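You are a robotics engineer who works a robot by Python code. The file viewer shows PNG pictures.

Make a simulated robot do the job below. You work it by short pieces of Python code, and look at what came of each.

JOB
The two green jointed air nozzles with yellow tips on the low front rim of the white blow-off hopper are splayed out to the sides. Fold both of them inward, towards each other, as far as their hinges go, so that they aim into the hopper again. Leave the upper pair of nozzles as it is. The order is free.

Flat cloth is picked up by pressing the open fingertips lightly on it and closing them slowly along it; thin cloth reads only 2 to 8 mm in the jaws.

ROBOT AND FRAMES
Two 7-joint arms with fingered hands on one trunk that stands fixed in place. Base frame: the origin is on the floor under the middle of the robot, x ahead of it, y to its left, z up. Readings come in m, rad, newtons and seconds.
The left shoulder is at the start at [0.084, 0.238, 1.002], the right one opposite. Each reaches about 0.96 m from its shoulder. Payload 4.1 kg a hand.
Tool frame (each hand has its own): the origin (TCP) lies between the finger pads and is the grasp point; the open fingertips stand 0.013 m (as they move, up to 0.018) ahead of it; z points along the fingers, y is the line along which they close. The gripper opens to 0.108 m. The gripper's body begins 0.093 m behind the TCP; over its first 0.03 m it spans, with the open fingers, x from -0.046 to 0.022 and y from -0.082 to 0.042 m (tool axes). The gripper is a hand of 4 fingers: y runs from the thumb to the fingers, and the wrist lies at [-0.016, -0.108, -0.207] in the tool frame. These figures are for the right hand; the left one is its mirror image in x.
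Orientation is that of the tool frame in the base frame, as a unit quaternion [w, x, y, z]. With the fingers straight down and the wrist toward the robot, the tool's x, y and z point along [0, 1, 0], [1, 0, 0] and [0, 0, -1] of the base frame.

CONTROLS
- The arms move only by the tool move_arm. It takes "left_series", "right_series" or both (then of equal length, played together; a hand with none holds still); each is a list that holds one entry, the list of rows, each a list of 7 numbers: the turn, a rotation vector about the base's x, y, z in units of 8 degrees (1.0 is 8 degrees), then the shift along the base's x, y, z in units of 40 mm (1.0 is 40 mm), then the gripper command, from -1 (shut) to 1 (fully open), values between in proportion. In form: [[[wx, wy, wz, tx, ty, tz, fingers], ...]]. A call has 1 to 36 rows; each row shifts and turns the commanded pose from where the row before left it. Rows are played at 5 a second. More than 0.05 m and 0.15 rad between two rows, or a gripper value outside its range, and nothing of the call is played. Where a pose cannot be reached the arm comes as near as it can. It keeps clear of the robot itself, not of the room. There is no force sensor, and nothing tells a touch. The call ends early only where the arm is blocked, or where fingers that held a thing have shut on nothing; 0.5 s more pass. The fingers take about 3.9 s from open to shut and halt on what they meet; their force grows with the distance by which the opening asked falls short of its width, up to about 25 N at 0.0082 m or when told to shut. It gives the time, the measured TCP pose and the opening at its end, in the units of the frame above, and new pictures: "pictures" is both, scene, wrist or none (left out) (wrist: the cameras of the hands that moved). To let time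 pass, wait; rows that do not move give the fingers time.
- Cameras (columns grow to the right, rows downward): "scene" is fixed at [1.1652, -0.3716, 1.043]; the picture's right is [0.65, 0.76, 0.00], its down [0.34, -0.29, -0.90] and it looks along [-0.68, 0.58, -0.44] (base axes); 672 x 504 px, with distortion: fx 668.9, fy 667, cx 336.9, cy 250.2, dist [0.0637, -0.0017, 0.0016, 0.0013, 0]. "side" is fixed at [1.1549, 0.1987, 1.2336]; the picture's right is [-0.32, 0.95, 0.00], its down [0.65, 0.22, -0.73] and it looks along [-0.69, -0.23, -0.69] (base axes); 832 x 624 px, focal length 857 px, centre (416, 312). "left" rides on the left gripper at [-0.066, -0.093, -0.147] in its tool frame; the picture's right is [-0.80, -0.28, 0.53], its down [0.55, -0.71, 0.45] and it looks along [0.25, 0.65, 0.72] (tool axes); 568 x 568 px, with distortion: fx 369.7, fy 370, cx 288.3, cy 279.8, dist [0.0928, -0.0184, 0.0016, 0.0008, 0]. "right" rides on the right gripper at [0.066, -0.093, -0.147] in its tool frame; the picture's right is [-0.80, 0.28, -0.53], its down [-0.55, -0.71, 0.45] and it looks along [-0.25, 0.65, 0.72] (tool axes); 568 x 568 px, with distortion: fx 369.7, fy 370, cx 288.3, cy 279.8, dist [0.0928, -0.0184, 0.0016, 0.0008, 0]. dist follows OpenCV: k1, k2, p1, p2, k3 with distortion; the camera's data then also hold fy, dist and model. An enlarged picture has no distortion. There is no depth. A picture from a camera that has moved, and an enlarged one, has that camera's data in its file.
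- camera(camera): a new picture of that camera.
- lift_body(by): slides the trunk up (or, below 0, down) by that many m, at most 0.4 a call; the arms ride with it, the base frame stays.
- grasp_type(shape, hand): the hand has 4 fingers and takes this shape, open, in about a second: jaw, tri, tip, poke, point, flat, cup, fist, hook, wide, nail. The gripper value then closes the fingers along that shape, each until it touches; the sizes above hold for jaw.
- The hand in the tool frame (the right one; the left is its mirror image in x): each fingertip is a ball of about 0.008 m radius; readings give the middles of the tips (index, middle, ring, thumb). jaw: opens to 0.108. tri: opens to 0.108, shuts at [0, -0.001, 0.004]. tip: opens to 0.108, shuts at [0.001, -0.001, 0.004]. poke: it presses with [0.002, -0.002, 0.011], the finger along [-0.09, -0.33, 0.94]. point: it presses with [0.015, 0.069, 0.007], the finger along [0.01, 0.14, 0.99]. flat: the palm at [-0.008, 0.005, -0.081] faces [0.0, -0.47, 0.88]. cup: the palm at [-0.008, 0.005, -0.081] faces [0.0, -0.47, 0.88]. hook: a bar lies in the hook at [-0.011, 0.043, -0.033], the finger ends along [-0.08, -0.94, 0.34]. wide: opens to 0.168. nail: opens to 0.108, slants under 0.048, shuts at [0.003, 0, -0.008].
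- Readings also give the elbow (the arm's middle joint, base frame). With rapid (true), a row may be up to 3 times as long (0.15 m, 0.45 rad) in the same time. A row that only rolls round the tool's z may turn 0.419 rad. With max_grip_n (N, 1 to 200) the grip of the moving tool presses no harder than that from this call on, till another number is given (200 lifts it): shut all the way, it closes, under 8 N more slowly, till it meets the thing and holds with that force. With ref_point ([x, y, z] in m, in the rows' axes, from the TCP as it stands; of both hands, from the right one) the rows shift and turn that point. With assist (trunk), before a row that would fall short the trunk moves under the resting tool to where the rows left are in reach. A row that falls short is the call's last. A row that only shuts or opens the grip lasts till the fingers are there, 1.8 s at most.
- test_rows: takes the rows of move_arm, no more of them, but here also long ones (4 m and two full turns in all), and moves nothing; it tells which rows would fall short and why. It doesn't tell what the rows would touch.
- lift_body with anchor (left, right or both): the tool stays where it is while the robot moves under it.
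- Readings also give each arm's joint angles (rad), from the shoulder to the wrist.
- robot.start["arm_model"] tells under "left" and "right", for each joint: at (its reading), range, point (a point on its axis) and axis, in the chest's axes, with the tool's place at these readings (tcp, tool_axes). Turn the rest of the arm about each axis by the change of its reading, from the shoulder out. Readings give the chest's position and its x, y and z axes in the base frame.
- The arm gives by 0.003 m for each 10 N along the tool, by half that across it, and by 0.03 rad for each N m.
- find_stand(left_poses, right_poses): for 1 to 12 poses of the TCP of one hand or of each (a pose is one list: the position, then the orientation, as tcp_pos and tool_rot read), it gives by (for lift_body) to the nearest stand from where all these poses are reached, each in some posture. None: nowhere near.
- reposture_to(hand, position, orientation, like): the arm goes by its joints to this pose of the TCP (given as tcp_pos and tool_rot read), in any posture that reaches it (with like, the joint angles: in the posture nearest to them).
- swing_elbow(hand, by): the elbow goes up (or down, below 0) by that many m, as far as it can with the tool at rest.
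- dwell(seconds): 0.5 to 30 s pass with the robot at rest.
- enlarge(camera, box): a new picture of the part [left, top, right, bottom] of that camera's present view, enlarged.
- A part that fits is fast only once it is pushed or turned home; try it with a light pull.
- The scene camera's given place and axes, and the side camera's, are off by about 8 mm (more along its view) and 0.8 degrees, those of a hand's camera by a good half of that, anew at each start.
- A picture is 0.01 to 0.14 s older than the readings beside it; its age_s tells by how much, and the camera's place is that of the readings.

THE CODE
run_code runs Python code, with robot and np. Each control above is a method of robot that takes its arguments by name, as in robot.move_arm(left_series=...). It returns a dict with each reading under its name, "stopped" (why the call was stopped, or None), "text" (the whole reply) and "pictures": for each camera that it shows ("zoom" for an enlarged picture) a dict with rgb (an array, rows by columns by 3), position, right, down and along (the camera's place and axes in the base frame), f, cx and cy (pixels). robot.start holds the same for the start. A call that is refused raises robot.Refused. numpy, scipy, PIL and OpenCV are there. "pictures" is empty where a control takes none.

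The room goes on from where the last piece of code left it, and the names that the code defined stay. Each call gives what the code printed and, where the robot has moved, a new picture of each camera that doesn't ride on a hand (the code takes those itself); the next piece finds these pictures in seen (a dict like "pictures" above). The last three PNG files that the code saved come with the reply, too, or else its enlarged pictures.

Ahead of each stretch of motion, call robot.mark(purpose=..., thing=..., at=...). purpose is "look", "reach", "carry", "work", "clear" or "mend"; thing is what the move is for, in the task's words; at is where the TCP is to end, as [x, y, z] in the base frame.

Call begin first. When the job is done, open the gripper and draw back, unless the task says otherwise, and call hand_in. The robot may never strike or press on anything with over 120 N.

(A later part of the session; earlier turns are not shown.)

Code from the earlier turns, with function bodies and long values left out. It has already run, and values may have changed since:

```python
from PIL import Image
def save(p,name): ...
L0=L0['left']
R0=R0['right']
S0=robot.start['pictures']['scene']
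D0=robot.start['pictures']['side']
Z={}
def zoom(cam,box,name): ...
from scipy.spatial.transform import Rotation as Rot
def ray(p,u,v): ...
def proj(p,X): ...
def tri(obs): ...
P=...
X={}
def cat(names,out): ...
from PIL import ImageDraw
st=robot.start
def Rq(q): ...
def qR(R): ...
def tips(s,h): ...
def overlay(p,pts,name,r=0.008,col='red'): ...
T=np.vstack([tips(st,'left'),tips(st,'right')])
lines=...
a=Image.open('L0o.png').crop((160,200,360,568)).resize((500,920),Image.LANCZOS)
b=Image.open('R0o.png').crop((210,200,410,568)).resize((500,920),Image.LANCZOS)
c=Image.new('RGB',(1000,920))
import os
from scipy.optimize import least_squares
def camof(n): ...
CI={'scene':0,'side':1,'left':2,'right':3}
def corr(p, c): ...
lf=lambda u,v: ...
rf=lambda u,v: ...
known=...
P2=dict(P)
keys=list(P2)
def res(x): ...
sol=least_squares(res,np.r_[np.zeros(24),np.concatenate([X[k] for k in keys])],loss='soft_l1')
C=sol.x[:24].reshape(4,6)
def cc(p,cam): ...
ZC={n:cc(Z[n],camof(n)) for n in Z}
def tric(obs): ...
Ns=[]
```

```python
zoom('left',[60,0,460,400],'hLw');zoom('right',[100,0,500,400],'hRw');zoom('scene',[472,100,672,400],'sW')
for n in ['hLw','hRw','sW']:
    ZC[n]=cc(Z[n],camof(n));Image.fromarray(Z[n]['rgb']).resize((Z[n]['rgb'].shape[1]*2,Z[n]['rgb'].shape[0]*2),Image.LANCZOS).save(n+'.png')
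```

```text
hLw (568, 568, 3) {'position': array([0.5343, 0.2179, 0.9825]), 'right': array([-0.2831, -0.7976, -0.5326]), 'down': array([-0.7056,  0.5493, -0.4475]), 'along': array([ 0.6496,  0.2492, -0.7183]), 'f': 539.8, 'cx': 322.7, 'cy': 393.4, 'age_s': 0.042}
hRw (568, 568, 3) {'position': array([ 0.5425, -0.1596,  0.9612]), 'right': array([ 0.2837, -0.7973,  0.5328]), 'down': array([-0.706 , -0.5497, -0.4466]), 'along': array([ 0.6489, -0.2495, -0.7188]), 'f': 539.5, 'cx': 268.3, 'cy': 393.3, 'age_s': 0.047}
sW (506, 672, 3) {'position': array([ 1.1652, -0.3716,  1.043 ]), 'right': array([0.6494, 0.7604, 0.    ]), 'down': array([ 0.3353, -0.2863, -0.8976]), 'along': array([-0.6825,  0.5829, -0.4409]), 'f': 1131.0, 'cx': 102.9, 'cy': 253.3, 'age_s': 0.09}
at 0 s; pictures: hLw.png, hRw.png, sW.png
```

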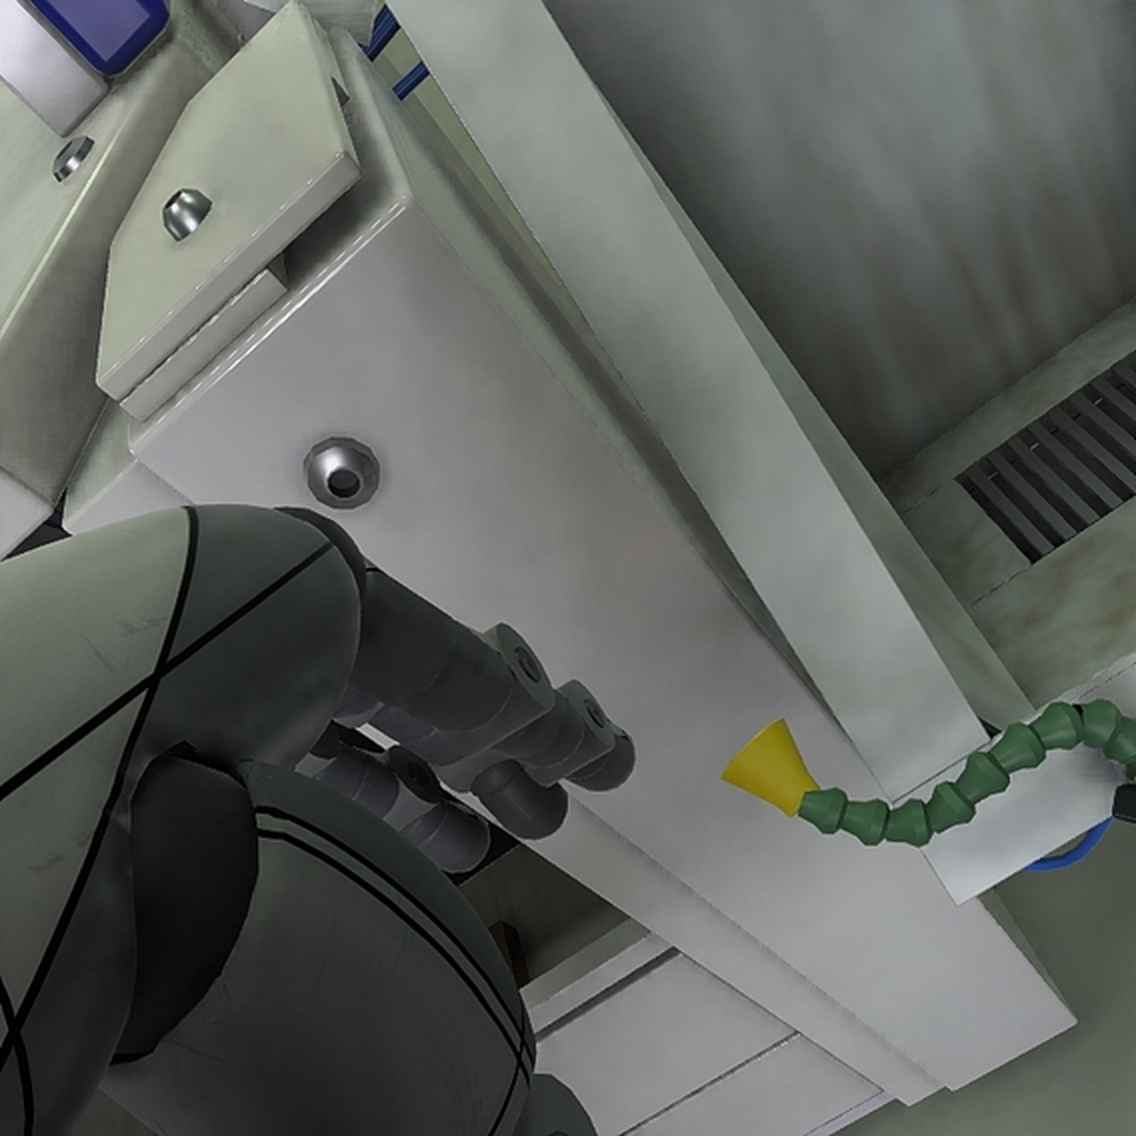

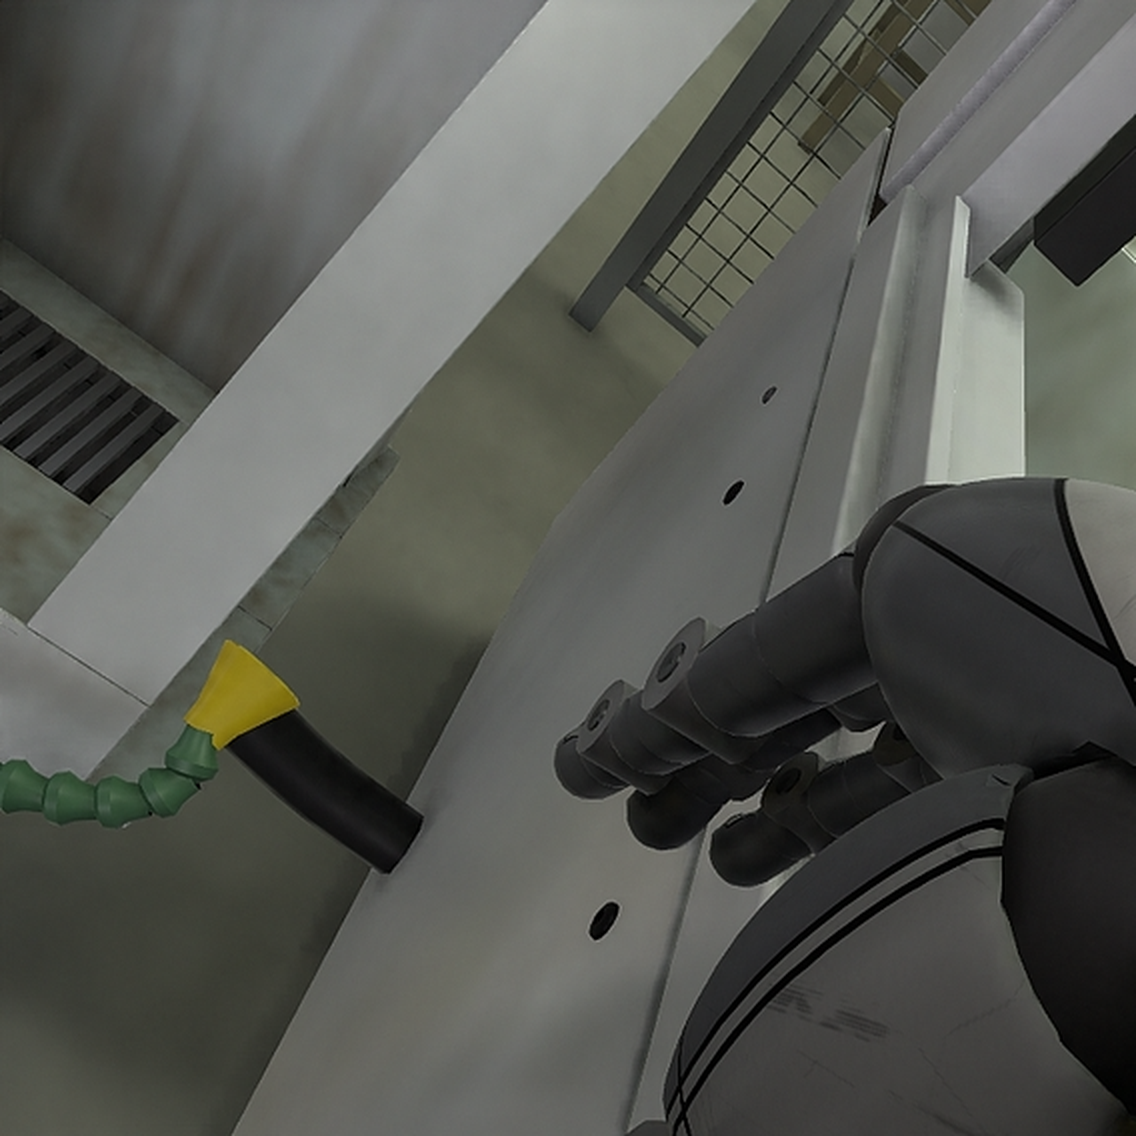

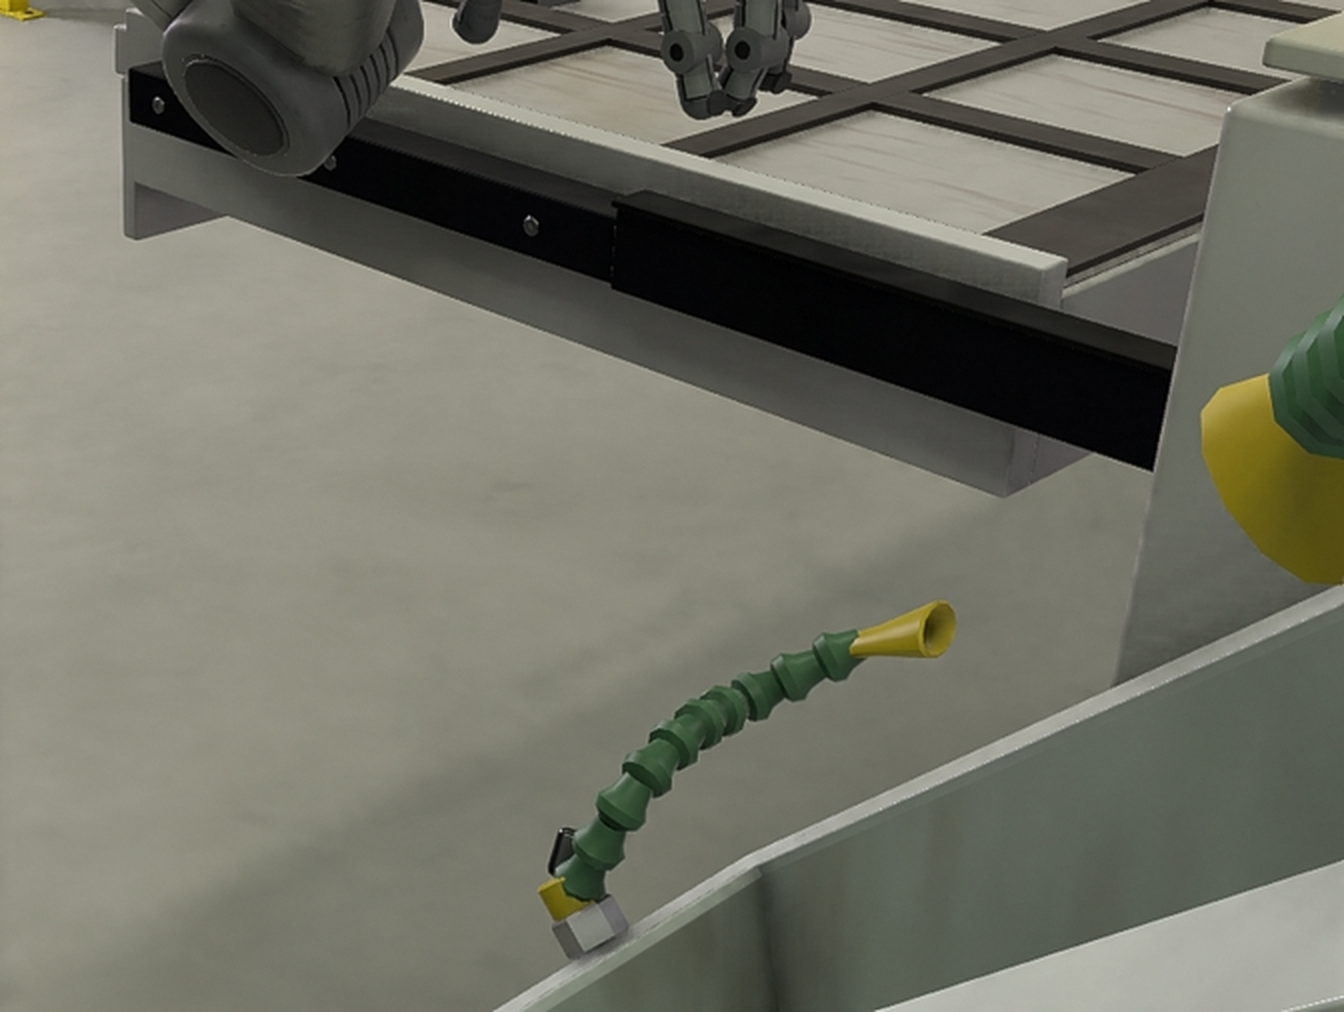

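```python
h=lambda n,u,v:(n,u/2,v/2)
E={'Lmach_corner':[h('hLw',407,203),h('sW',1228,110),('D0',712,507)],
'Lplate_corner':[h('hLw',347,152),h('sW',1268,40),('D0',731,494)],
'Rhole':[h('hRw',604,920),('D0',30,376)],
}
for k,o in E.items():print(k,*tric(o))
def plane_of(n,a,b):
    o,d1=ray(ZC[n],*a);_,d2=ray(ZC[n],*b);m=np.cross(d1,d2);m/=np.linalg.norm(m);return m,m@o
def line3(*pl):
    M=np.array([p[0] for p in pl]);b=np.array([p[1] for p in pl]);d=np.linalg.svd(M)[2][-1]
    return d,np.linalg.lstsq(np.vstack([M,[1,0,0]]),np.r_[b,0.9],rcond=None)[0]
print('R inner',line3(plane_of('hRw',(14,314),(273,0)),plane_of('dR',(416,432),(0,541)),plane_of('S0',(316,472),(672,357))))
print('R outer',line3(plane_of('hRw',(75,353),(378,0)),plane_of('dR',(346,356),(0,420))))
print('L inner',line3(plane_of('hLw',(495,368),(271,0)),plane_of('sW',(380,433),(671,299))))
def hit(n,u,v,N,d0):
    o,d=ray(ZC[n],u,v);N=np.array(N,float);return o+d*(d0-N@o)/(N@d)
print('floor Lmach',hit(*h('hLw',1076,1021),[0,0,1],0),hit(*h('hLw',950,1090),[0,0,1],0))
print('floor Rmach',hit(*h('hRw',552,525),[0,0,1],0),hit('R0',138,487,[0,0,1],0))
for uv in [(90,250),(75,222),(38,202),(20,0),(176,492)]:print(uv,hit('D0',*uv,[0,1,0],-0.39))
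print('upper',ray(ZC['S0'],655,240))
```

```text
Lmach_corner [0.8815 0.2561 0.872 ] [0.0006 0.0007 0.0008]
Lplate_corner [0.8863 0.2608 0.8914] [0.0011 0.001  0.001 ]
Rhole [ 0.7801 -0.2997  0.6654] [0.0001 0.0001]
R inner (array([ 0.6948, -0.091 ,  0.7135]), array([ 0.9   , -0.0867,  0.703 ]))
R outer (array([ 0.6923, -0.1052,  0.7139]), array([ 0.9   , -0.1396,  0.7035]))
L inner (array([ 0.6929, -0.0466,  0.7196]), array([0.9   , 0.193 , 0.7062]))
floor Lmach [0.9059 0.2588 0.    ] [0.9059 0.3873 0.    ]
floor Rmach [ 1.8591 -0.3464  0.    ] [ 0.6831 -0.3424  0.    ]
(90, 250) [ 0.5745 -0.39    0.6276]
(75, 222) [ 0.5818 -0.39    0.672 ]
(38, 202) [ 0.6194 -0.39    0.7245]
(20, 0) [ 0.5567 -0.39    0.906 ]
(176, 492) [ 0.5684 -0.39    0.1547]
upper (array([ 1.1646, -0.3615,  1.0449]), array([-0.3488,  0.857 , -0.3792]))
at 0 s; pictures: none, as the robot has not moved
```

```python
al=np.radians(45.3);nn=np.array([-np.sin(al),0,np.cos(al)]);uu=np.array([np.cos(al),0,np.sin(al)]);yy=np.array([0,1.,0])
H={'R':np.array([0.7645,-0.0093,0.5772]),'L':np.array([0.7640,0.1566,0.5770])}
B=np.stack([uu,yy,nn],1)
def pol(s,Xp):
    a=(Xp-H[s])@B;return np.array([np.hypot(a[0],a[1]),np.degrees(np.arctan2(a[1],a[0])),a[2]])
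for k in X:
    if k[0] in 'RL':print(k,pol(k[0],X[k]),(X[k]-H[k[0]])@B)
sil={'sRb':[(275,120),(288,125),(336,175),(345,228),(340,241),(300,265),(280,267),(228,224),(221,212),(213,165),(218,152),(262,124)],
'dRb':[(415,128),(457,155),(507,232),(511,250),(508,264),(436,319),(420,322),(386,298),(331,215),(328,200),(333,184),(400,133)],
'hRb':[(28,205),(32,186),(50,178),(90,171),(190,170),(210,177),(219,192),(233,272),(225,288),(200,296),(75,302),(55,296),(43,278)]}
dirs=np.array([[np.cos(a),np.sin(a)] for a in np.linspace(0,2*np.pi,48,endpoint=False)])
cor=np.array([[i,j,k] for i in(-1,1) for j in(-1,1) for k in(-1,1)])
def rb(x):
    Rm=Rot.from_rotvec(x[:3]).as_matrix();pts=X['Rknob']+(cor*x[3:6]*1e-3)@Rm.T;r=[]
    for i,(n,s) in enumerate(sil.items()):
        p=ZC[n];sc=p['f']/((X['Rknob']-p['position'])@p['along'])*1e-3
        m=((proj(p,pts)+x[7+2*i:9+2*i])@dirs.T).max(0)+x[6]*sc;r+=list((m-(np.array(s)@dirs.T).max(0))/sc)
    return np.array(r)
best=min((least_squares(rb,np.r_[Rot.random(random_state=i).as_rotvec(),4,5,8,2,np.zeros(6)]) for i in range(12)),key=lambda s:s.cost)
print(best.cost,best.x[3:7]);Rk=Rot.from_rotvec(best.x[:3]).as_matrix();print((B.T@Rk).T)
for a in range(0,130,10):print(a,(Rot.from_rotvec(nn*np.radians(a)).as_matrix()@Rk).T.ravel())
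```

```text
Rknob [0.0154 4.9812 0.0241] [0.0153 0.0013 0.0241]
Rhex [ 0.0018  0.5171 -0.0002] [ 0.0018  0.     -0.0002]
Rmouth [  0.1625 -61.4225   0.0319] [ 0.0777 -0.1427  0.0319]
Rneck [  0.145  -70.2353   0.0402] [ 0.049  -0.1365  0.0402]
Rb1 [  0.0197 -95.0957   0.0213] [-0.0017 -0.0196  0.0213]
Rb2 [  0.0346 -96.2857   0.0276] [-0.0038 -0.0344  0.0276]
Rb3 [  0.0498 -95.6351   0.0326] [-0.0049 -0.0496  0.0326]
Rb4 [  0.0655 -94.0713   0.0362] [-0.0046 -0.0653  0.0362]
Rb5 [  0.0811 -91.9331   0.0389] [-0.0027 -0.081   0.0389]
Rb6 [  0.0968 -89.4204   0.0413] [ 0.001  -0.0968  0.0413]
Rb7 [  0.1123 -86.8028   0.0425] [ 0.0063 -0.1121  0.0425]
Rb8 [  0.1268 -83.8335   0.0428] [ 0.0136 -0.1261  0.0428]
Rb9 [  0.1395 -79.6275   0.0418] [ 0.0251 -0.1372  0.0418]
Lknob [  0.0131 110.7493   0.0255] [-0.0047  0.0123  0.0255]
Lhex [  0.0012 170.4614   0.0003] [-0.0012  0.0002  0.0003]
Lmouth [ 0.1541 51.4131  0.0335] [0.0961 0.1204 0.0335]
Lneck [ 0.132  58.8437  0.0433] [0.0683 0.1129 0.0433]
Lb1 [ 0.0188 11.2529  0.0235] [0.0184 0.0037 0.0235]
Lb2 [ 0.0331 16.6749  0.0314] [0.0317 0.0095 0.0314]
Lb3 [ 0.0446 27.2302  0.0376] [0.0396 0.0204 0.0376]
Lb4 [ 0.0555 40.7182  0.0422] [0.0421 0.0362 0.0422]
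Lb5 [ 0.0667 52.0306  0.0442] [0.041  0.0526 0.0442]
Lb6 [ 0.0789 60.7841  0.0444] [0.0385 0.0688 0.0444]
Lb7 [ 0.0933 65.0103  0.044 ] [0.0394 0.0845 0.044 ]
Lb8 [ 0.1081 63.6156  0.0436] [0.048  0.0968 0.0436]
Lb9 [ 0.1233 60.8556  0.0431] [0.06   0.1077 0.0431]
2.1888695626137213 [4.1657 6.0243 4.8747 2.4943]
[[ 0.7771  0.6292  0.0179]
 [-0.4497  0.5748 -0.6836]
 [-0.4404  0.5232  0.7296]]
0 [ 0.5338  0.6292  0.565   0.1697  0.5748 -0.8005 -0.8284  0.5232  0.2001]
10 [ 0.4487  0.7545  0.4789  0.1042  0.488  -0.8666 -0.8876  0.4387  0.1403]
20 [ 0.3495  0.857   0.3787  0.0504  0.3864 -0.921  -0.9356  0.341   0.0918]
30 [ 0.2393  0.9334  0.2673  0.0099  0.273  -0.962  -0.9709  0.2329  0.0561]
40 [ 0.1215  0.9815  0.1483 -0.0163  0.1513 -0.9884 -0.9925  0.1177  0.0343]
50 [-0.0004  0.9997  0.0251 -0.0271  0.025  -0.9993 -0.9996 -0.0011  0.0271]
60 [-0.1227  0.9875 -0.0985 -0.0224 -0.102  -0.9945 -0.9922 -0.1198  0.0346]
70 [-0.2417  0.9454 -0.2187 -0.0022 -0.2259 -0.9741 -0.9704 -0.2349  0.0567]
80 [-0.3537  0.8745 -0.3319  0.0328 -0.343  -0.9388 -0.9348 -0.3429  0.0926]
90 [-0.4553  0.7771 -0.4346  0.0816 -0.4497 -0.8895 -0.8866 -0.4404  0.1413]
100 [-0.5435  0.656  -0.5237  0.1427 -0.5426 -0.8278 -0.8272 -0.5246  0.2013]
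110 [-0.6156  0.515  -0.5965  0.2142 -0.6191 -0.7555 -0.7584 -0.5928  0.2708]
120 [-0.6693  0.3584 -0.6508  0.2939 -0.6768 -0.6749 -0.6824 -0.643   0.3477]
at 0 s; pictures: none, as the robot has not moved
```

```python
print('table',tric([('L0',127,467),h('sW',1063,258)]),tric([('L0',141,467),h('sW',1048,268)]),tric([('L0',118,521),h('sW',531,225)]))
print('plinth floor',hit('D0',258,483,[0,0,1],0),hit('D0',478,97,[0,0,1],0))
print('R0 floor',hit('R0',140,492,[0,0,1],0),hit('R0',103,567,[0,0,1],0))
for z in (0.1,0.15,0.2):print(z,'wall',hit('D0',345,175,[0,0,1],z),hit('D0',160,425,[0,0,1],z),'plinth top',hit('D0',200,488,[0,0,1],z),hit('R0',160,503,[0,0,1],z))
def Rg(head):
    a=np.radians(head);y=np.cos(a)*uu+np.sin(a)*yy;z=-nn;return np.stack([np.cross(y,z),y,z],1)
def gv(w):return float(np.clip(2*w/0.108-1,-1,1))
def rows_from(poses,p0,R0_):
    rows=[]
    for p,Rm,g in poses:
        rows.append([*(Rot.from_matrix(Rm@R0_.T).as_rotvec()/np.radians(8)),*((p-p0)/0.04),g]);p0,R0_=p,Rm
    return [[[float(v) for v in r] for r in rows]]
def bez(p0,R0_,p1,R1,N,g0,g1,c0=None,c1=None,rs=0.0,re=1.0):
    c0=p0+(p1-p0)/3 if c0 is None else c0;c1=p1-(p1-p0)/3 if c1 is None else c1
    w=Rot.from_matrix(R1@R0_.T).as_rotvec();out=[]
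    for i in range(1,N+1):
        t=i/N;s=t*t*(3-2*t);r=np.clip((s-rs)/(re-rs),0,1)
        out.append(((1-s)**3*p0+3*(1-s)**2*s*c0+3*(1-s)*s*s*c1+s**3*p1,Rot.from_rotvec(w*r).as_matrix()@R0_,g0+(g1-g0)*t))
    return out
def swing(s,p,Rm,deg):
    Q=Rot.from_rotvec(nn*np.radians(deg)).as_matrix();return H[s]+Q@(p-H[s]),Q@Rm
def cur(s,hd):return np.array(s[hd+'_tcp_pos']),Rq(s[hd+'_tool_rot'])
GL=(X['Lb8'].copy(),Rg(-40));GR=(X['Rb6'].copy(),Rg(18))
for hd,s,G,sg in(('left','L',GL,-1),('right','R',GR,1)):
    p0,R0_=cur(st,hd);pre=G[0]+0.05*nn
    ps=bez(p0,R0_,pre,G[1],13,1,0,c1=pre+0.06*nn)+[(G[0]+0.025*nn,G[1],0),(G[0],G[1],0)]+[(*swing(s,*G,sg*a),0) for a in range(7,113,7)]
    print(robot.test_rows(**{hd+'_series':rows_from(ps,p0,R0_)})['text'])
```

```text
table (array([0.696 , 0.5339, 0.7157]), array([0.0002, 0.0002])) (array([0.693 , 0.5248, 0.7104]), array([0.0024, 0.0024])) (array([0.5855, 0.3589, 0.7924]), array([0.0597, 0.0597]))
plinth floor [ 0.4219 -0.3495  0.    ] [-0.9698 -0.3548  0.    ]
R0 floor [ 0.6769 -0.3512  0.    ] [ 0.5539 -0.3542  0.    ]
0.1 wall [-0.3558 -0.5026  0.1   ] [ 0.4289 -0.5154  0.1   ] plinth top [ 0.5197 -0.3877  0.1   ] [ 0.6615 -0.3757  0.1   ]
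0.15 wall [-0.2891 -0.4717  0.15  ] [ 0.461  -0.4839  0.15  ] plinth top [ 0.5477 -0.3619  0.15  ] [ 0.6551 -0.363   0.15  ]
0.2 wall [-0.2225 -0.4408  0.2   ] [ 0.493  -0.4525  0.2   ] plinth top [ 0.5758 -0.3361  0.2   ] [ 0.6488 -0.3504  0.2   ]
every row is in reach
left fingertips at the last pose, as now bent (base frame): [[0.744, 0.055, 0.615], [0.749, 0.038, 0.62], [0.752, 0.022, 0.629], [0.823, 0.098, 0.698]]
every row is in reach
right fingertips at the last pose, as now bent (base frame): [[0.768, 0.068, 0.635], [0.777, 0.081, 0.644], [0.784, 0.093, 0.657], [0.83, -0.015, 0.701]]
at 0 s; pictures: scene, side
```

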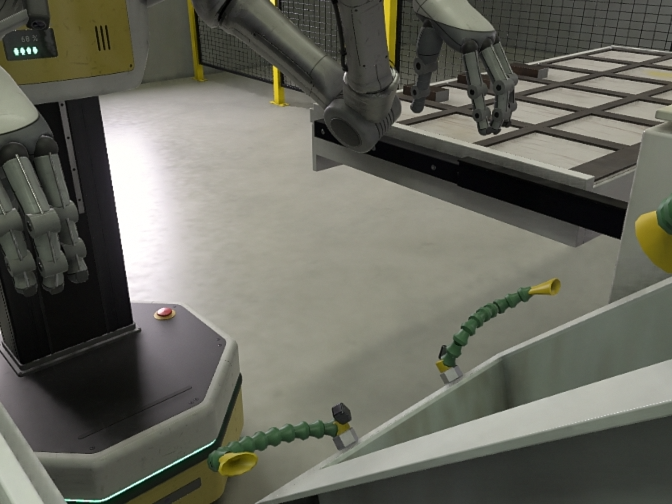

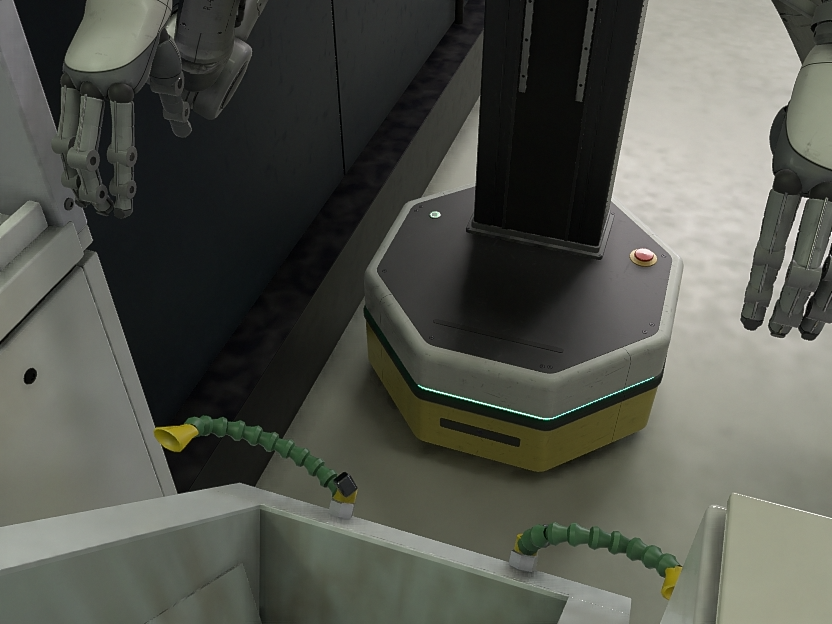

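```python
AM=st['arm_model'];cp0=np.array(st['chest position']);cA=np.array(st['chest axes']).T
def fk(hd,q):
    m=AM[hd];Rm=np.eye(3);t=np.zeros(3);pts=[]
    for i in range(7):
        p=np.array(m['point'][i]);a=np.array(m['axis'][i]);pts.append(Rm@p+t)
        Q=Rot.from_rotvec(a/np.linalg.norm(a)*(q[i]-m['at'][i])).as_matrix();t=Rm@(p-Q@p)+t;Rm=Rm@Q
    return cp0+cA@(Rm@np.array(m['tcp'])+t),cA@Rm@np.array(m['tool_axes']).T,cp0+np.array(pts)@cA.T
def follow(hd,q,ps,every=2):
    q=np.array(q,float)
    for k,(p,Rm,g) in enumerate(ps):
        for it in range(8):
            f=lambda q:(lambda a:np.r_[a[0]-p,Rot.from_matrix(a[1]@Rm.T).as_rotvec()])(fk(hd,q))
            e=f(q);J=np.stack([(f(q+1e-5*np.eye(7)[i])-e)/1e-5 for i in range(7)],1);q=q-np.linalg.pinv(J)@e*(0.5 if it<4 else 1)
        a=fk(hd,q)
        if k%every==0:print(k,q.round(2),'elbow',a[2][3].round(3),'wrist',a[2][5].round(3))
for hd,s,G,sg in(('left','L',GL,-1),('right','R',GR,1)):
    p0,R0_=cur(st,hd);pre=G[0]+0.05*nn
    ps=bez(p0,R0_,pre,G[1],13,1,0,c1=pre+0.06*nn)+[(G[0]+0.025*nn,G[1],0),(G[0],G[1],0)]+[(*swing(s,*G,sg*a),0) for a in range(7,113,7)]
    follow(hd,st[hd+'_joint angles'],ps)
```

```text
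0 [ 0.67  0.53 -0.14  2.12  0.51 -1.98  0.55] elbow [0.341 0.399 0.767] wrist [0.519 0.298 1.04 ]
2 [ 0.6   0.54 -0.18  2.13  0.46 -1.83  0.48] elbow [0.321 0.405 0.751] wrist [0.514 0.297 1.01 ]
4 [ 0.5   0.54 -0.23  2.12  0.38 -1.55  0.35] elbow [0.286 0.413 0.727] wrist [0.508 0.298 0.958]
6 [ 0.39  0.54 -0.28  2.06  0.31 -1.21  0.18] elbow [0.248 0.417 0.705] wrist [0.507 0.304 0.893]
8 [ 0.32  0.55 -0.32  1.95  0.3  -0.86  0.01] elbow [0.222 0.421 0.694] wrist [0.515 0.316 0.832]
10 [ 0.3   0.58 -0.37  1.85  0.35 -0.6  -0.13] elbow [0.215 0.43  0.696] wrist [0.527 0.329 0.788]
12 [ 0.3   0.6  -0.39  1.8   0.38 -0.49 -0.18] elbow [0.216 0.436 0.7  ] wrist [0.533 0.335 0.771]
14 [ 0.37  0.56 -0.44  1.61  0.42 -0.37 -0.24] elbow [0.241 0.421 0.703] wrist [0.569 0.335 0.736]
16 [ 0.53  0.74 -0.66  1.59  0.61 -0.34 -0.34] elbow [0.283 0.463 0.764] wrist [0.6   0.336 0.767]
18 [ 0.74  0.87 -0.94  1.57  0.83 -0.3  -0.49] elbow [0.327 0.482 0.833] wrist [0.63  0.326 0.798]
20 [ 0.99  0.92 -1.23  1.55  1.12 -0.28 -0.73] elbow [0.37  0.477 0.903] wrist [0.657 0.306 0.825]
22 [ 1.19  0.9  -1.41  1.51  1.43 -0.34 -1.07] elbow [0.403 0.452 0.952] wrist [0.681 0.277 0.849]
24 [ 1.27  0.83 -1.44  1.45  1.57 -0.5  -1.33] elbow [0.424 0.422 0.968] wrist [0.698 0.241 0.867]
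26 [ 1.33  0.75 -1.48  1.4   1.61 -0.64 -1.5 ] elbow [0.441 0.391 0.977] wrist [0.709 0.2   0.878]
28 [ 1.38  0.67 -1.53  1.37  1.6  -0.77 -1.63] elbow [0.454 0.359 0.984] wrist [0.713 0.156 0.882]
30 [ 1.42  0.6  -1.59  1.34  1.58 -0.87 -1.74] elbow [0.464 0.327 0.988] wrist [0.709 0.112 0.878]
0 [ 0.68  0.41 -0.24  2.09  0.37 -1.98  0.59] elbow [ 0.349 -0.354  0.75 ] wrist [ 0.525 -0.24   1.018]
2 [ 0.62  0.41 -0.31  2.11  0.28 -1.84  0.58] elbow [ 0.33  -0.354  0.731] wrist [ 0.514 -0.225  0.986]
4 [ 0.52  0.39 -0.43  2.1   0.1  -1.59  0.57] elbow [ 0.295 -0.352  0.703] wrist [ 0.496 -0.199  0.928]
6 [ 0.4   0.36 -0.55  2.03 -0.12 -1.27  0.59] elbow [ 0.255 -0.345  0.675] wrist [ 0.48  -0.171  0.856]
8 [ 0.32  0.32 -0.61  1.88 -0.35 -0.94  0.64] elbow [ 0.222 -0.334  0.657] wrist [ 0.475 -0.154  0.787]
10 [ 0.27  0.27 -0.59  1.73 -0.54 -0.67  0.71] elbow [ 0.204 -0.319  0.646] wrist [ 0.48  -0.152  0.737]
12 [ 0.25  0.24 -0.55  1.66 -0.63 -0.55  0.75] elbow [ 0.198 -0.31   0.642] wrist [ 0.484 -0.155  0.718]
14 [ 0.29  0.16 -0.46  1.44 -0.73 -0.38  0.8 ] elbow [ 0.213 -0.28   0.642] wrist [ 0.52  -0.155  0.683]
16 [ 0.43  0.38 -0.68  1.47 -0.5  -0.41  0.7 ] elbow [ 0.262 -0.349  0.681] wrist [ 0.547 -0.174  0.71 ]
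18 [ 0.6   0.55 -0.9   1.48 -0.3  -0.39  0.62] elbow [ 0.314 -0.394  0.737] wrist [ 0.576 -0.183  0.74 ]
20 [ 0.81  0.66 -1.14  1.46 -0.11 -0.34  0.53] elbow [ 0.362 -0.413  0.803] wrist [ 0.606 -0.182  0.77 ]
22 [ 1.04  0.71 -1.42  1.43  0.06 -0.25  0.45] elbow [ 0.406 -0.409  0.875] wrist [ 0.635 -0.171  0.799]
24 [ 1.28  0.69 -1.72  1.37  0.21 -0.13  0.39] elbow [ 0.441 -0.379  0.946] wrist [ 0.661 -0.15   0.826]
26 [ 1.5   0.6  -2.02  1.29  0.32  0.01  0.37] elbow [ 0.465 -0.328  1.006] wrist [ 0.683 -0.121  0.848]
28 [ 1.66  0.46 -2.28  1.19  0.36  0.18  0.38] elbow [ 0.475 -0.265  1.046] wrist [ 0.699 -0.085  0.864]
30 [ 1.75  0.31 -2.49  1.07  0.35  0.35  0.41] elbow [ 0.474 -0.203  1.061] wrist [ 0.709 -0.045  0.874]
at 0 s; pictures: none, as the robot has not moved
```

```python
def Rg2(head,tilt,lean=0):return Rg(head)@Rot.from_euler('y',lean,degrees=True).as_matrix()@Rot.from_euler('x',tilt,degrees=True).as_matrix()
print(Rg2(0,20).T)
for hd,s,G,sg in(('left','L',(X['Lb8'],Rg2(-40,22)),-1),('left','L',(X['Lb6'],Rg2(-5,22)),-1),('right','R',(X['Rb6'],Rg2(18,22)),1)):
    p0,R0_=cur(st,hd);zz=G[1][:,2];pre=G[0]-0.05*zz;print(hd,zz)
    ps=bez(p0,R0_,pre,G[1],13,1,0,c1=pre-0.06*zz)+[(G[0]-0.025*zz,G[1],0),(G[0],G[1],0)]+[(*swing(s,*G,sg*a),0) for a in range(7,113,7)]
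    follow(hd,st[hd+'_joint angles'],ps)
    print(robot.test_rows(**{hd+'_series':rows_from(ps,p0,R0_)})['text'])
```

```text
[[ 0.      1.      0.    ]
 [ 0.9041  0.      0.4274]
 [ 0.4274  0.     -0.9041]]
left [ 0.4572  0.2408 -0.8562]
0 [ 0.67  0.53 -0.14  2.11  0.51 -1.99  0.55] elbow [0.342 0.398 0.768] wrist [0.521 0.298 1.04 ]
2 [ 0.64  0.54 -0.19  2.09  0.47 -1.88  0.49] elbow [0.333 0.402 0.761] wrist [0.526 0.29  1.018]
4 [ 0.61  0.54 -0.28  2.04  0.41 -1.69  0.38] elbow [0.321 0.404 0.75 ] wrist [0.538 0.276 0.98 ]
6 [ 0.57  0.54 -0.37  1.96  0.34 -1.47  0.26] elbow [0.31  0.404 0.741] wrist [0.551 0.263 0.935]
8 [ 0.54  0.55 -0.44  1.88  0.29 -1.25  0.15] elbow [0.3   0.406 0.734] wrist [0.564 0.259 0.89 ]
10 [ 0.52  0.56 -0.48  1.81  0.27 -1.09  0.05] elbow [0.292 0.411 0.73 ] wrist [0.571 0.264 0.856]
12 [ 0.51  0.57 -0.5   1.78  0.27 -1.02  0.01] elbow [0.289 0.414 0.729] wrist [0.574 0.269 0.843]
14 [ 0.51  0.54 -0.51  1.62  0.26 -0.88 -0.02] elbow [0.29  0.405 0.725] wrist [0.597 0.281 0.8  ]
16 [ 0.61  0.6  -0.62  1.6   0.37 -0.89 -0.19] elbow [0.318 0.416 0.756] wrist [0.617 0.267 0.821]
18 [ 0.72  0.64 -0.73  1.58  0.46 -0.9  -0.36] elbow [0.345 0.418 0.785] wrist [0.634 0.247 0.838]
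20 [ 0.81  0.65 -0.84  1.56  0.55 -0.92 -0.54] elbow [0.368 0.413 0.812] wrist [0.648 0.221 0.852]
22 [ 0.9   0.65 -0.95  1.54  0.61 -0.94 -0.71] elbow [0.389 0.402 0.834] wrist [0.656 0.192 0.861]
24 [ 0.98  0.63 -1.05  1.52  0.67 -0.98 -0.88] elbow [0.405 0.389 0.852] wrist [0.66  0.16  0.864]
26 [ 1.04  0.61 -1.15  1.52  0.7  -1.01 -1.04] elbow [0.419 0.373 0.866] wrist [0.658 0.129 0.862]
28 [ 1.09  0.58 -1.24  1.51  0.72 -1.05 -1.19] elbow [0.429 0.359 0.876] wrist [0.65  0.099 0.854]
30 [ 1.13  0.56 -1.34  1.52  0.73 -1.09 -1.33] elbow [0.436 0.345 0.884] wrist [0.638 0.072 0.842]
every row is in reach
left fingertips at the last pose, as now bent (base frame): [[0.764, 0.058, 0.603], [0.77, 0.041, 0.608], [0.772, 0.024, 0.616], [0.805, 0.097, 0.712]]
left [ 0.3965  0.0326 -0.9174]
0 [ 0.67  0.53 -0.14  2.11  0.51 -1.99  0.56] elbow [0.342 0.397 0.767] wrist [0.52  0.298 1.04 ]
2 [ 0.64  0.52 -0.18  2.09  0.45 -1.89  0.55] elbow [0.333 0.395 0.756] wrist [0.525 0.289 1.017]
4 [ 0.59  0.49 -0.25  2.04  0.34 -1.72  0.54] elbow [0.319 0.388 0.739] wrist [0.533 0.274 0.977]
6 [ 0.55  0.46 -0.32  1.96  0.22 -1.51  0.53] elbow [0.305 0.377 0.721] wrist [0.545 0.257 0.929]
8 [ 0.5   0.42 -0.37  1.87  0.11 -1.31  0.54] elbow [0.291 0.366 0.706] wrist [0.554 0.245 0.882]
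10 [ 0.47  0.4  -0.39  1.79  0.03 -1.15  0.54] elbow [0.279 0.36  0.695] wrist [0.558 0.242 0.845]
12 [ 0.45  0.39 -0.39  1.76 -0.   -1.09  0.55] elbow [0.274 0.357 0.691] wrist [0.56  0.242 0.83 ]
14 [ 0.45  0.36 -0.4   1.61 -0.04 -0.94  0.56] elbow [0.273 0.346 0.686] wrist [0.579 0.244 0.784]
16 [ 0.52  0.44 -0.51  1.6   0.06 -0.93  0.4 ] elbow [0.295 0.368 0.709] wrist [0.594 0.237 0.799]
18 [ 0.59  0.5  -0.61  1.59  0.15 -0.92  0.24] elbow [0.317 0.383 0.734] wrist [0.607 0.225 0.812]
20 [ 0.67  0.55 -0.72  1.58  0.24 -0.91  0.08] elbow [0.338 0.391 0.758] wrist [0.617 0.21  0.822]
22 [ 0.75  0.58 -0.83  1.58  0.32 -0.91 -0.08] elbow [0.357 0.395 0.782] wrist [0.625 0.191 0.83 ]
24 [ 0.83  0.6  -0.94  1.57  0.4  -0.92 -0.25] elbow [0.374 0.394 0.804] wrist [0.629 0.17  0.834]
26 [ 0.9   0.61 -1.05  1.57  0.47 -0.93 -0.42] elbow [0.389 0.39  0.823] wrist [0.629 0.149 0.835]
28 [ 0.96  0.62 -1.16  1.58  0.52 -0.94 -0.58] elbow [0.401 0.384 0.84 ] wrist [0.626 0.127 0.831]
30 [ 1.01  0.61 -1.26  1.59  0.57 -0.96 -0.74] elbow [0.412 0.377 0.854] wrist [0.619 0.108 0.825]
every row is in reach
left fingertips at the last pose, as now bent (base frame): [[0.761, 0.05, 0.602], [0.773, 0.041, 0.613], [0.781, 0.031, 0.626], [0.773, 0.143, 0.681]]
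right [ 0.4084 -0.1158 -0.9054]
0 [ 0.69  0.41 -0.24  2.09  0.37 -1.98  0.59] elbow [ 0.351 -0.353  0.751] wrist [ 0.527 -0.239  1.019]
2 [ 0.66  0.4  -0.31  2.07  0.31 -1.89  0.58] elbow [ 0.341 -0.35   0.74 ] wrist [ 0.527 -0.222  0.995]
4 [ 0.62  0.38 -0.42  2.02  0.2  -1.73  0.58] elbow [ 0.329 -0.341  0.725] wrist [ 0.529 -0.189  0.953]
6 [ 0.58  0.34 -0.54  1.93  0.07 -1.53  0.58] elbow [ 0.317 -0.329  0.711] wrist [ 0.531 -0.152  0.904]
8 [ 0.55  0.32 -0.62  1.83 -0.05 -1.34  0.59] elbow [ 0.305 -0.321  0.7  ] wrist [ 0.535 -0.127  0.855]
10 [ 0.53  0.32 -0.67  1.75 -0.13 -1.19  0.6 ] elbow [ 0.296 -0.321  0.693] wrist [ 0.537 -0.121  0.819]
12 [ 0.51  0.32 -0.68  1.72 -0.16 -1.12  0.6 ] elbow [ 0.292 -0.323  0.691] wrist [ 0.538 -0.123  0.804]
14 [ 0.51  0.3  -0.68  1.56 -0.19 -0.97  0.64] elbow [ 0.289 -0.317  0.687] wrist [ 0.559 -0.129  0.759]
16 [ 0.61  0.38 -0.77  1.55 -0.05 -0.97  0.46] elbow [ 0.321 -0.336  0.717] wrist [ 0.58  -0.129  0.779]
18 [ 0.71  0.44 -0.86  1.54  0.08 -0.96  0.28] elbow [ 0.351 -0.347  0.749] wrist [ 0.6   -0.122  0.8  ]
20 [ 0.83  0.47 -0.96  1.51  0.21 -0.95  0.1 ] elbow [ 0.38  -0.347  0.782] wrist [ 0.618 -0.108  0.818]
22 [ 0.93  0.48 -1.07  1.47  0.34 -0.94 -0.09] elbow [ 0.405 -0.34   0.814] wrist [ 0.633 -0.089  0.834]
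24 [ 1.04  0.47 -1.17  1.43  0.46 -0.94 -0.29] elbow [ 0.425 -0.325  0.844] wrist [ 0.645 -0.065  0.846]
26 [ 1.13  0.44 -1.26  1.39  0.57 -0.94 -0.48] elbow [ 0.441 -0.305  0.87 ] wrist [ 0.652 -0.037  0.853]
28 [ 1.21  0.4  -1.35  1.35  0.67 -0.95 -0.68] elbow [ 0.453 -0.282  0.89 ] wrist [ 0.655 -0.008  0.855]
30 [ 1.27  0.35 -1.44  1.31  0.75 -0.96 -0.87] elbow [ 0.46  -0.257  0.906] wrist [0.652 0.021 0.853]
every row is in reach
right fingertips at the last pose, as now bent (base frame): [[0.786, 0.063, 0.622], [0.796, 0.076, 0.631], [0.803, 0.089, 0.643], [0.812, -0.012, 0.715]]
at 0 s; pictures: scene, side
```

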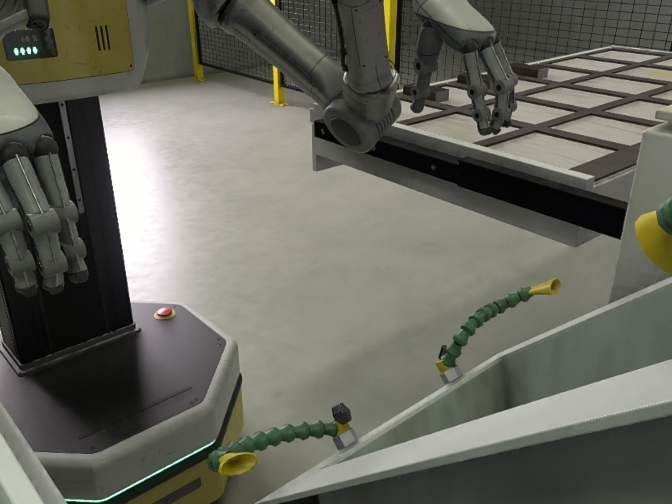

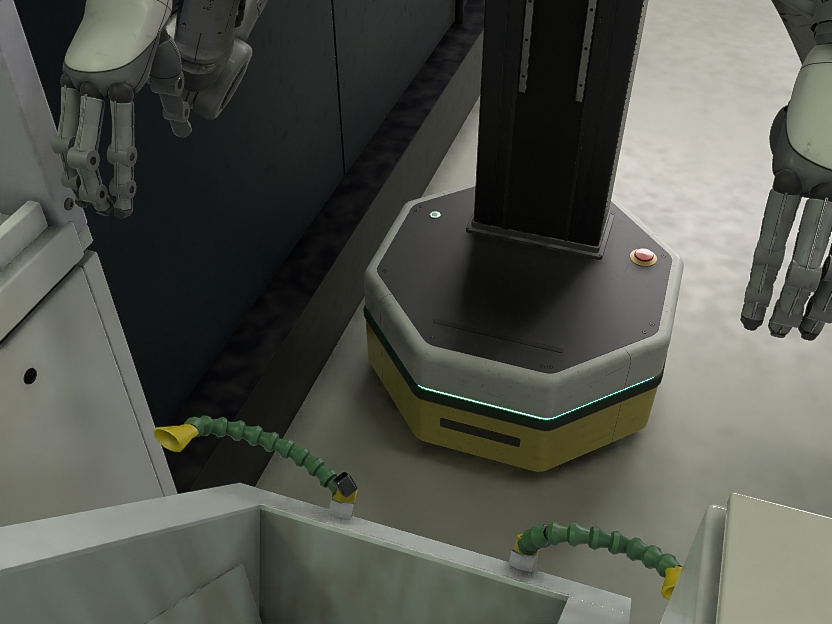

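```python
RL=Rg2(-24,22);GL=(X['Lb7']+0.003*RL[:,2],RL)
robot.mark(purpose='reach',thing='left green air nozzle on the low front rim',at=[float(v) for v in GL[0]])
r=robot.grasp_type(shape='tri',hand='left');print(r['left_fingertips'])
p0,R0_=cur(r,'left');zz=RL[:,2];pre=GL[0]-0.05*zz
ps=bez(p0,R0_,pre,RL,12,1,gv(0.05),c1=pre-0.05*zz)
r=robot.move_arm(left_series=rows_from(ps,p0,R0_),pictures='both');print(r['text']);print(pre)
cmdL=(pre,RL)
hp=cc(r['pictures']['left'],'left')
overlay(hp,list(tips(r,'left'))+[X[k] for k in X if k[:2]=='Lb'],'o1.png')
```

```text
[[-0.0102, 0.0611, 0.0032], [0.0093, 0.0619, 0.0037], [0.0271, -0.0083, -0.0567], [0.0068, -0.061, 0.002]]
time_s: 4.4
left_tcp_pos: [0.7411, 0.2324, 0.6802]
left_tool_rot: [0.057, 0.799, 0.556, 0.22]
left_gripper_width: 0.0499
left_shape: tri
left_fingertips: [[-0.0087, 0.0323, 0.0042], [0.0087, 0.0333, 0.0034], [0.0277, -0.0074, -0.0583], [0.0028, -0.0335, 0.0025]]
left_joint angles: [0.499, 0.559, -0.522, 1.784, 0.147, -1.028, 0.356]
left_elbow: [0.2824, 0.4138, 0.7217]
right_tcp_pos: [0.6344, -0.2253, 0.8155]
right_tool_rot: [0.0, 0.707, 0.707, 0.0]
right_gripper_width: 0.1077
right_shape: jaw
right_fingertips: [[0.0097, 0.0609, 0.0039], [-0.0104, 0.0623, 0.0038], [-0.0275, 0.0616, -0.0004], [-0.0071, -0.0607, 0.0019]]
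right_joint angles: [0.695, 0.414, -0.229, 2.1, 0.386, -2.011, 0.597]
right_elbow: [0.3527, -0.3551, 0.7518]
left joints allow a turn about the tool's z of: [4.363, -3.316]
trunk travel left (down, up): [-0.504, 0.436]
chest position: [0.0051, -0.0001, 0.9985]
chest axes: [[1.0, 0.0, -0.0041], [0.0, 1.0, -0.0002], [0.0041, 0.0002, 1.0]]
[0.7408 0.234  0.6781]
at 4 s; pictures: scene, side, o1.png
```

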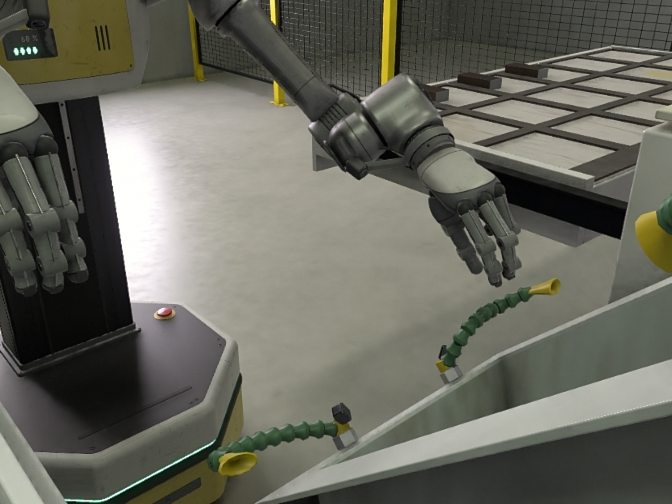

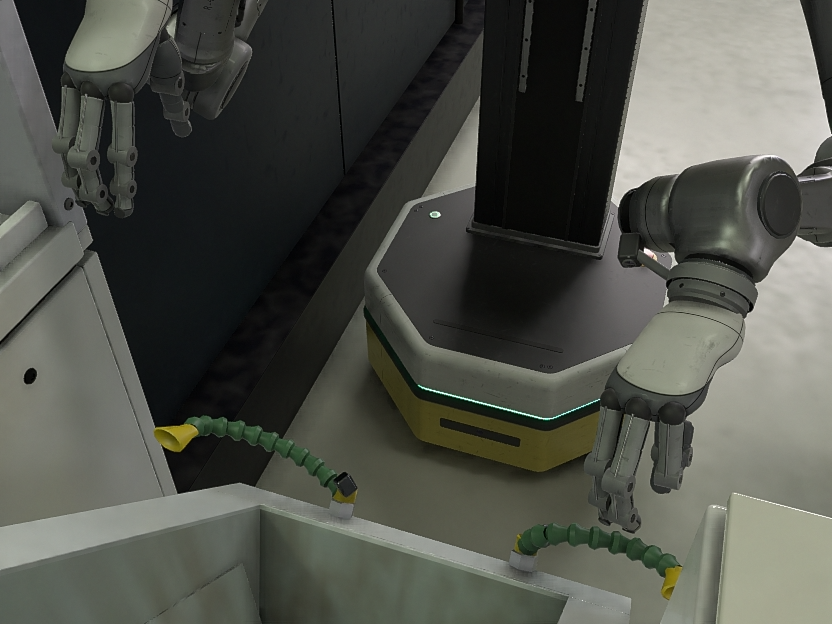

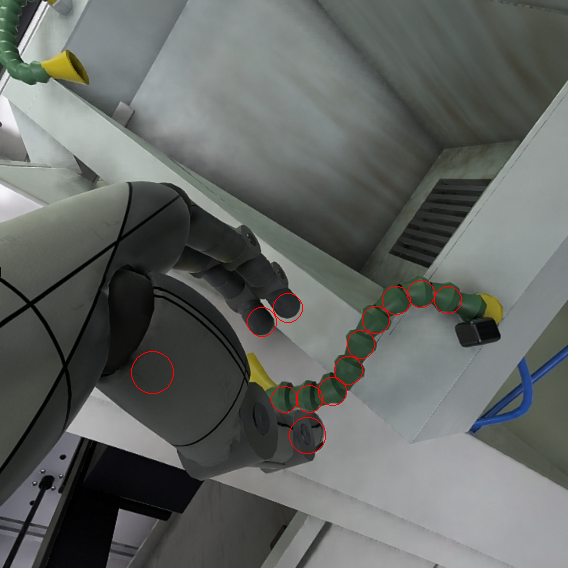

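```python
Z['hL1']=r['pictures']['left'];ZC['hL1']=hp
print('upper tip',tric([('hL1',66,67),('S0',660,238)]))
ps=bez(*cmdL,GL[0],RL,5,gv(0.05),gv(0.046))+[(GL[0],RL,-1)]
r=robot.move_arm(left_series=rows_from(ps,*cmdL),max_grip_n=8,pictures='wrist');cmdL=GL
def rep(r,hd):
    print(r['stopped'],r['time_s'],{k:r[hd+'_'+k] for k in('tcp_pos','tool_rot','gripper_width','fingertips','elbow','joint angles')})
rep(r,'left');print(GL[0],qR(RL))
hp=cc(r['pictures']['left'],'left')
overlay(hp,[X[k] for k in X if k[:2]=='Lb'],'o1.png')
def zc(cam,box):return cc(robot.enlarge(camera=cam,box=box)['pictures']['zoom'],cam)
def model(s,deg):return [swing(s,X[k],np.eye(3),deg)[0] for k in X if k[:2]==s+'b' or k==s+'mouth']
overlay(zc('scene',[410,265,580,395]),model('L',0),'o2.png');overlay(zc('side',[490,470,700,624]),model('L',0),'o3.png')
```

```text
upper tip (array([0.9527, 0.1571, 0.8484]), array([0.0287, 0.0287]))
None 8.0 {'tcp_pos': [0.7626, 0.2408, 0.6347], 'tool_rot': [0.057, 0.799, 0.556, 0.22], 'gripper_width': 0.0091, 'fingertips': [[-0.0088, 0.0102, 0.0043], [0.009, 0.01, 0.0037], [0.0275, -0.0064, -0.0659], [0.0002, -0.0153, 0.0037]], 'elbow': [0.2833, 0.3961, 0.7141], 'joint angles': [0.494, 0.52, -0.531, 1.627, 0.119, -0.887, 0.342]}
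[0.7617 0.2416 0.6333] [np.float64(0.058203599465888226), np.float64(0.7997878100461625), np.float64(0.5550247893102851), np.float64(0.22113182304193876)]
at 8 s; pictures: scene, side, o1.png, o2.png, o3.png
```

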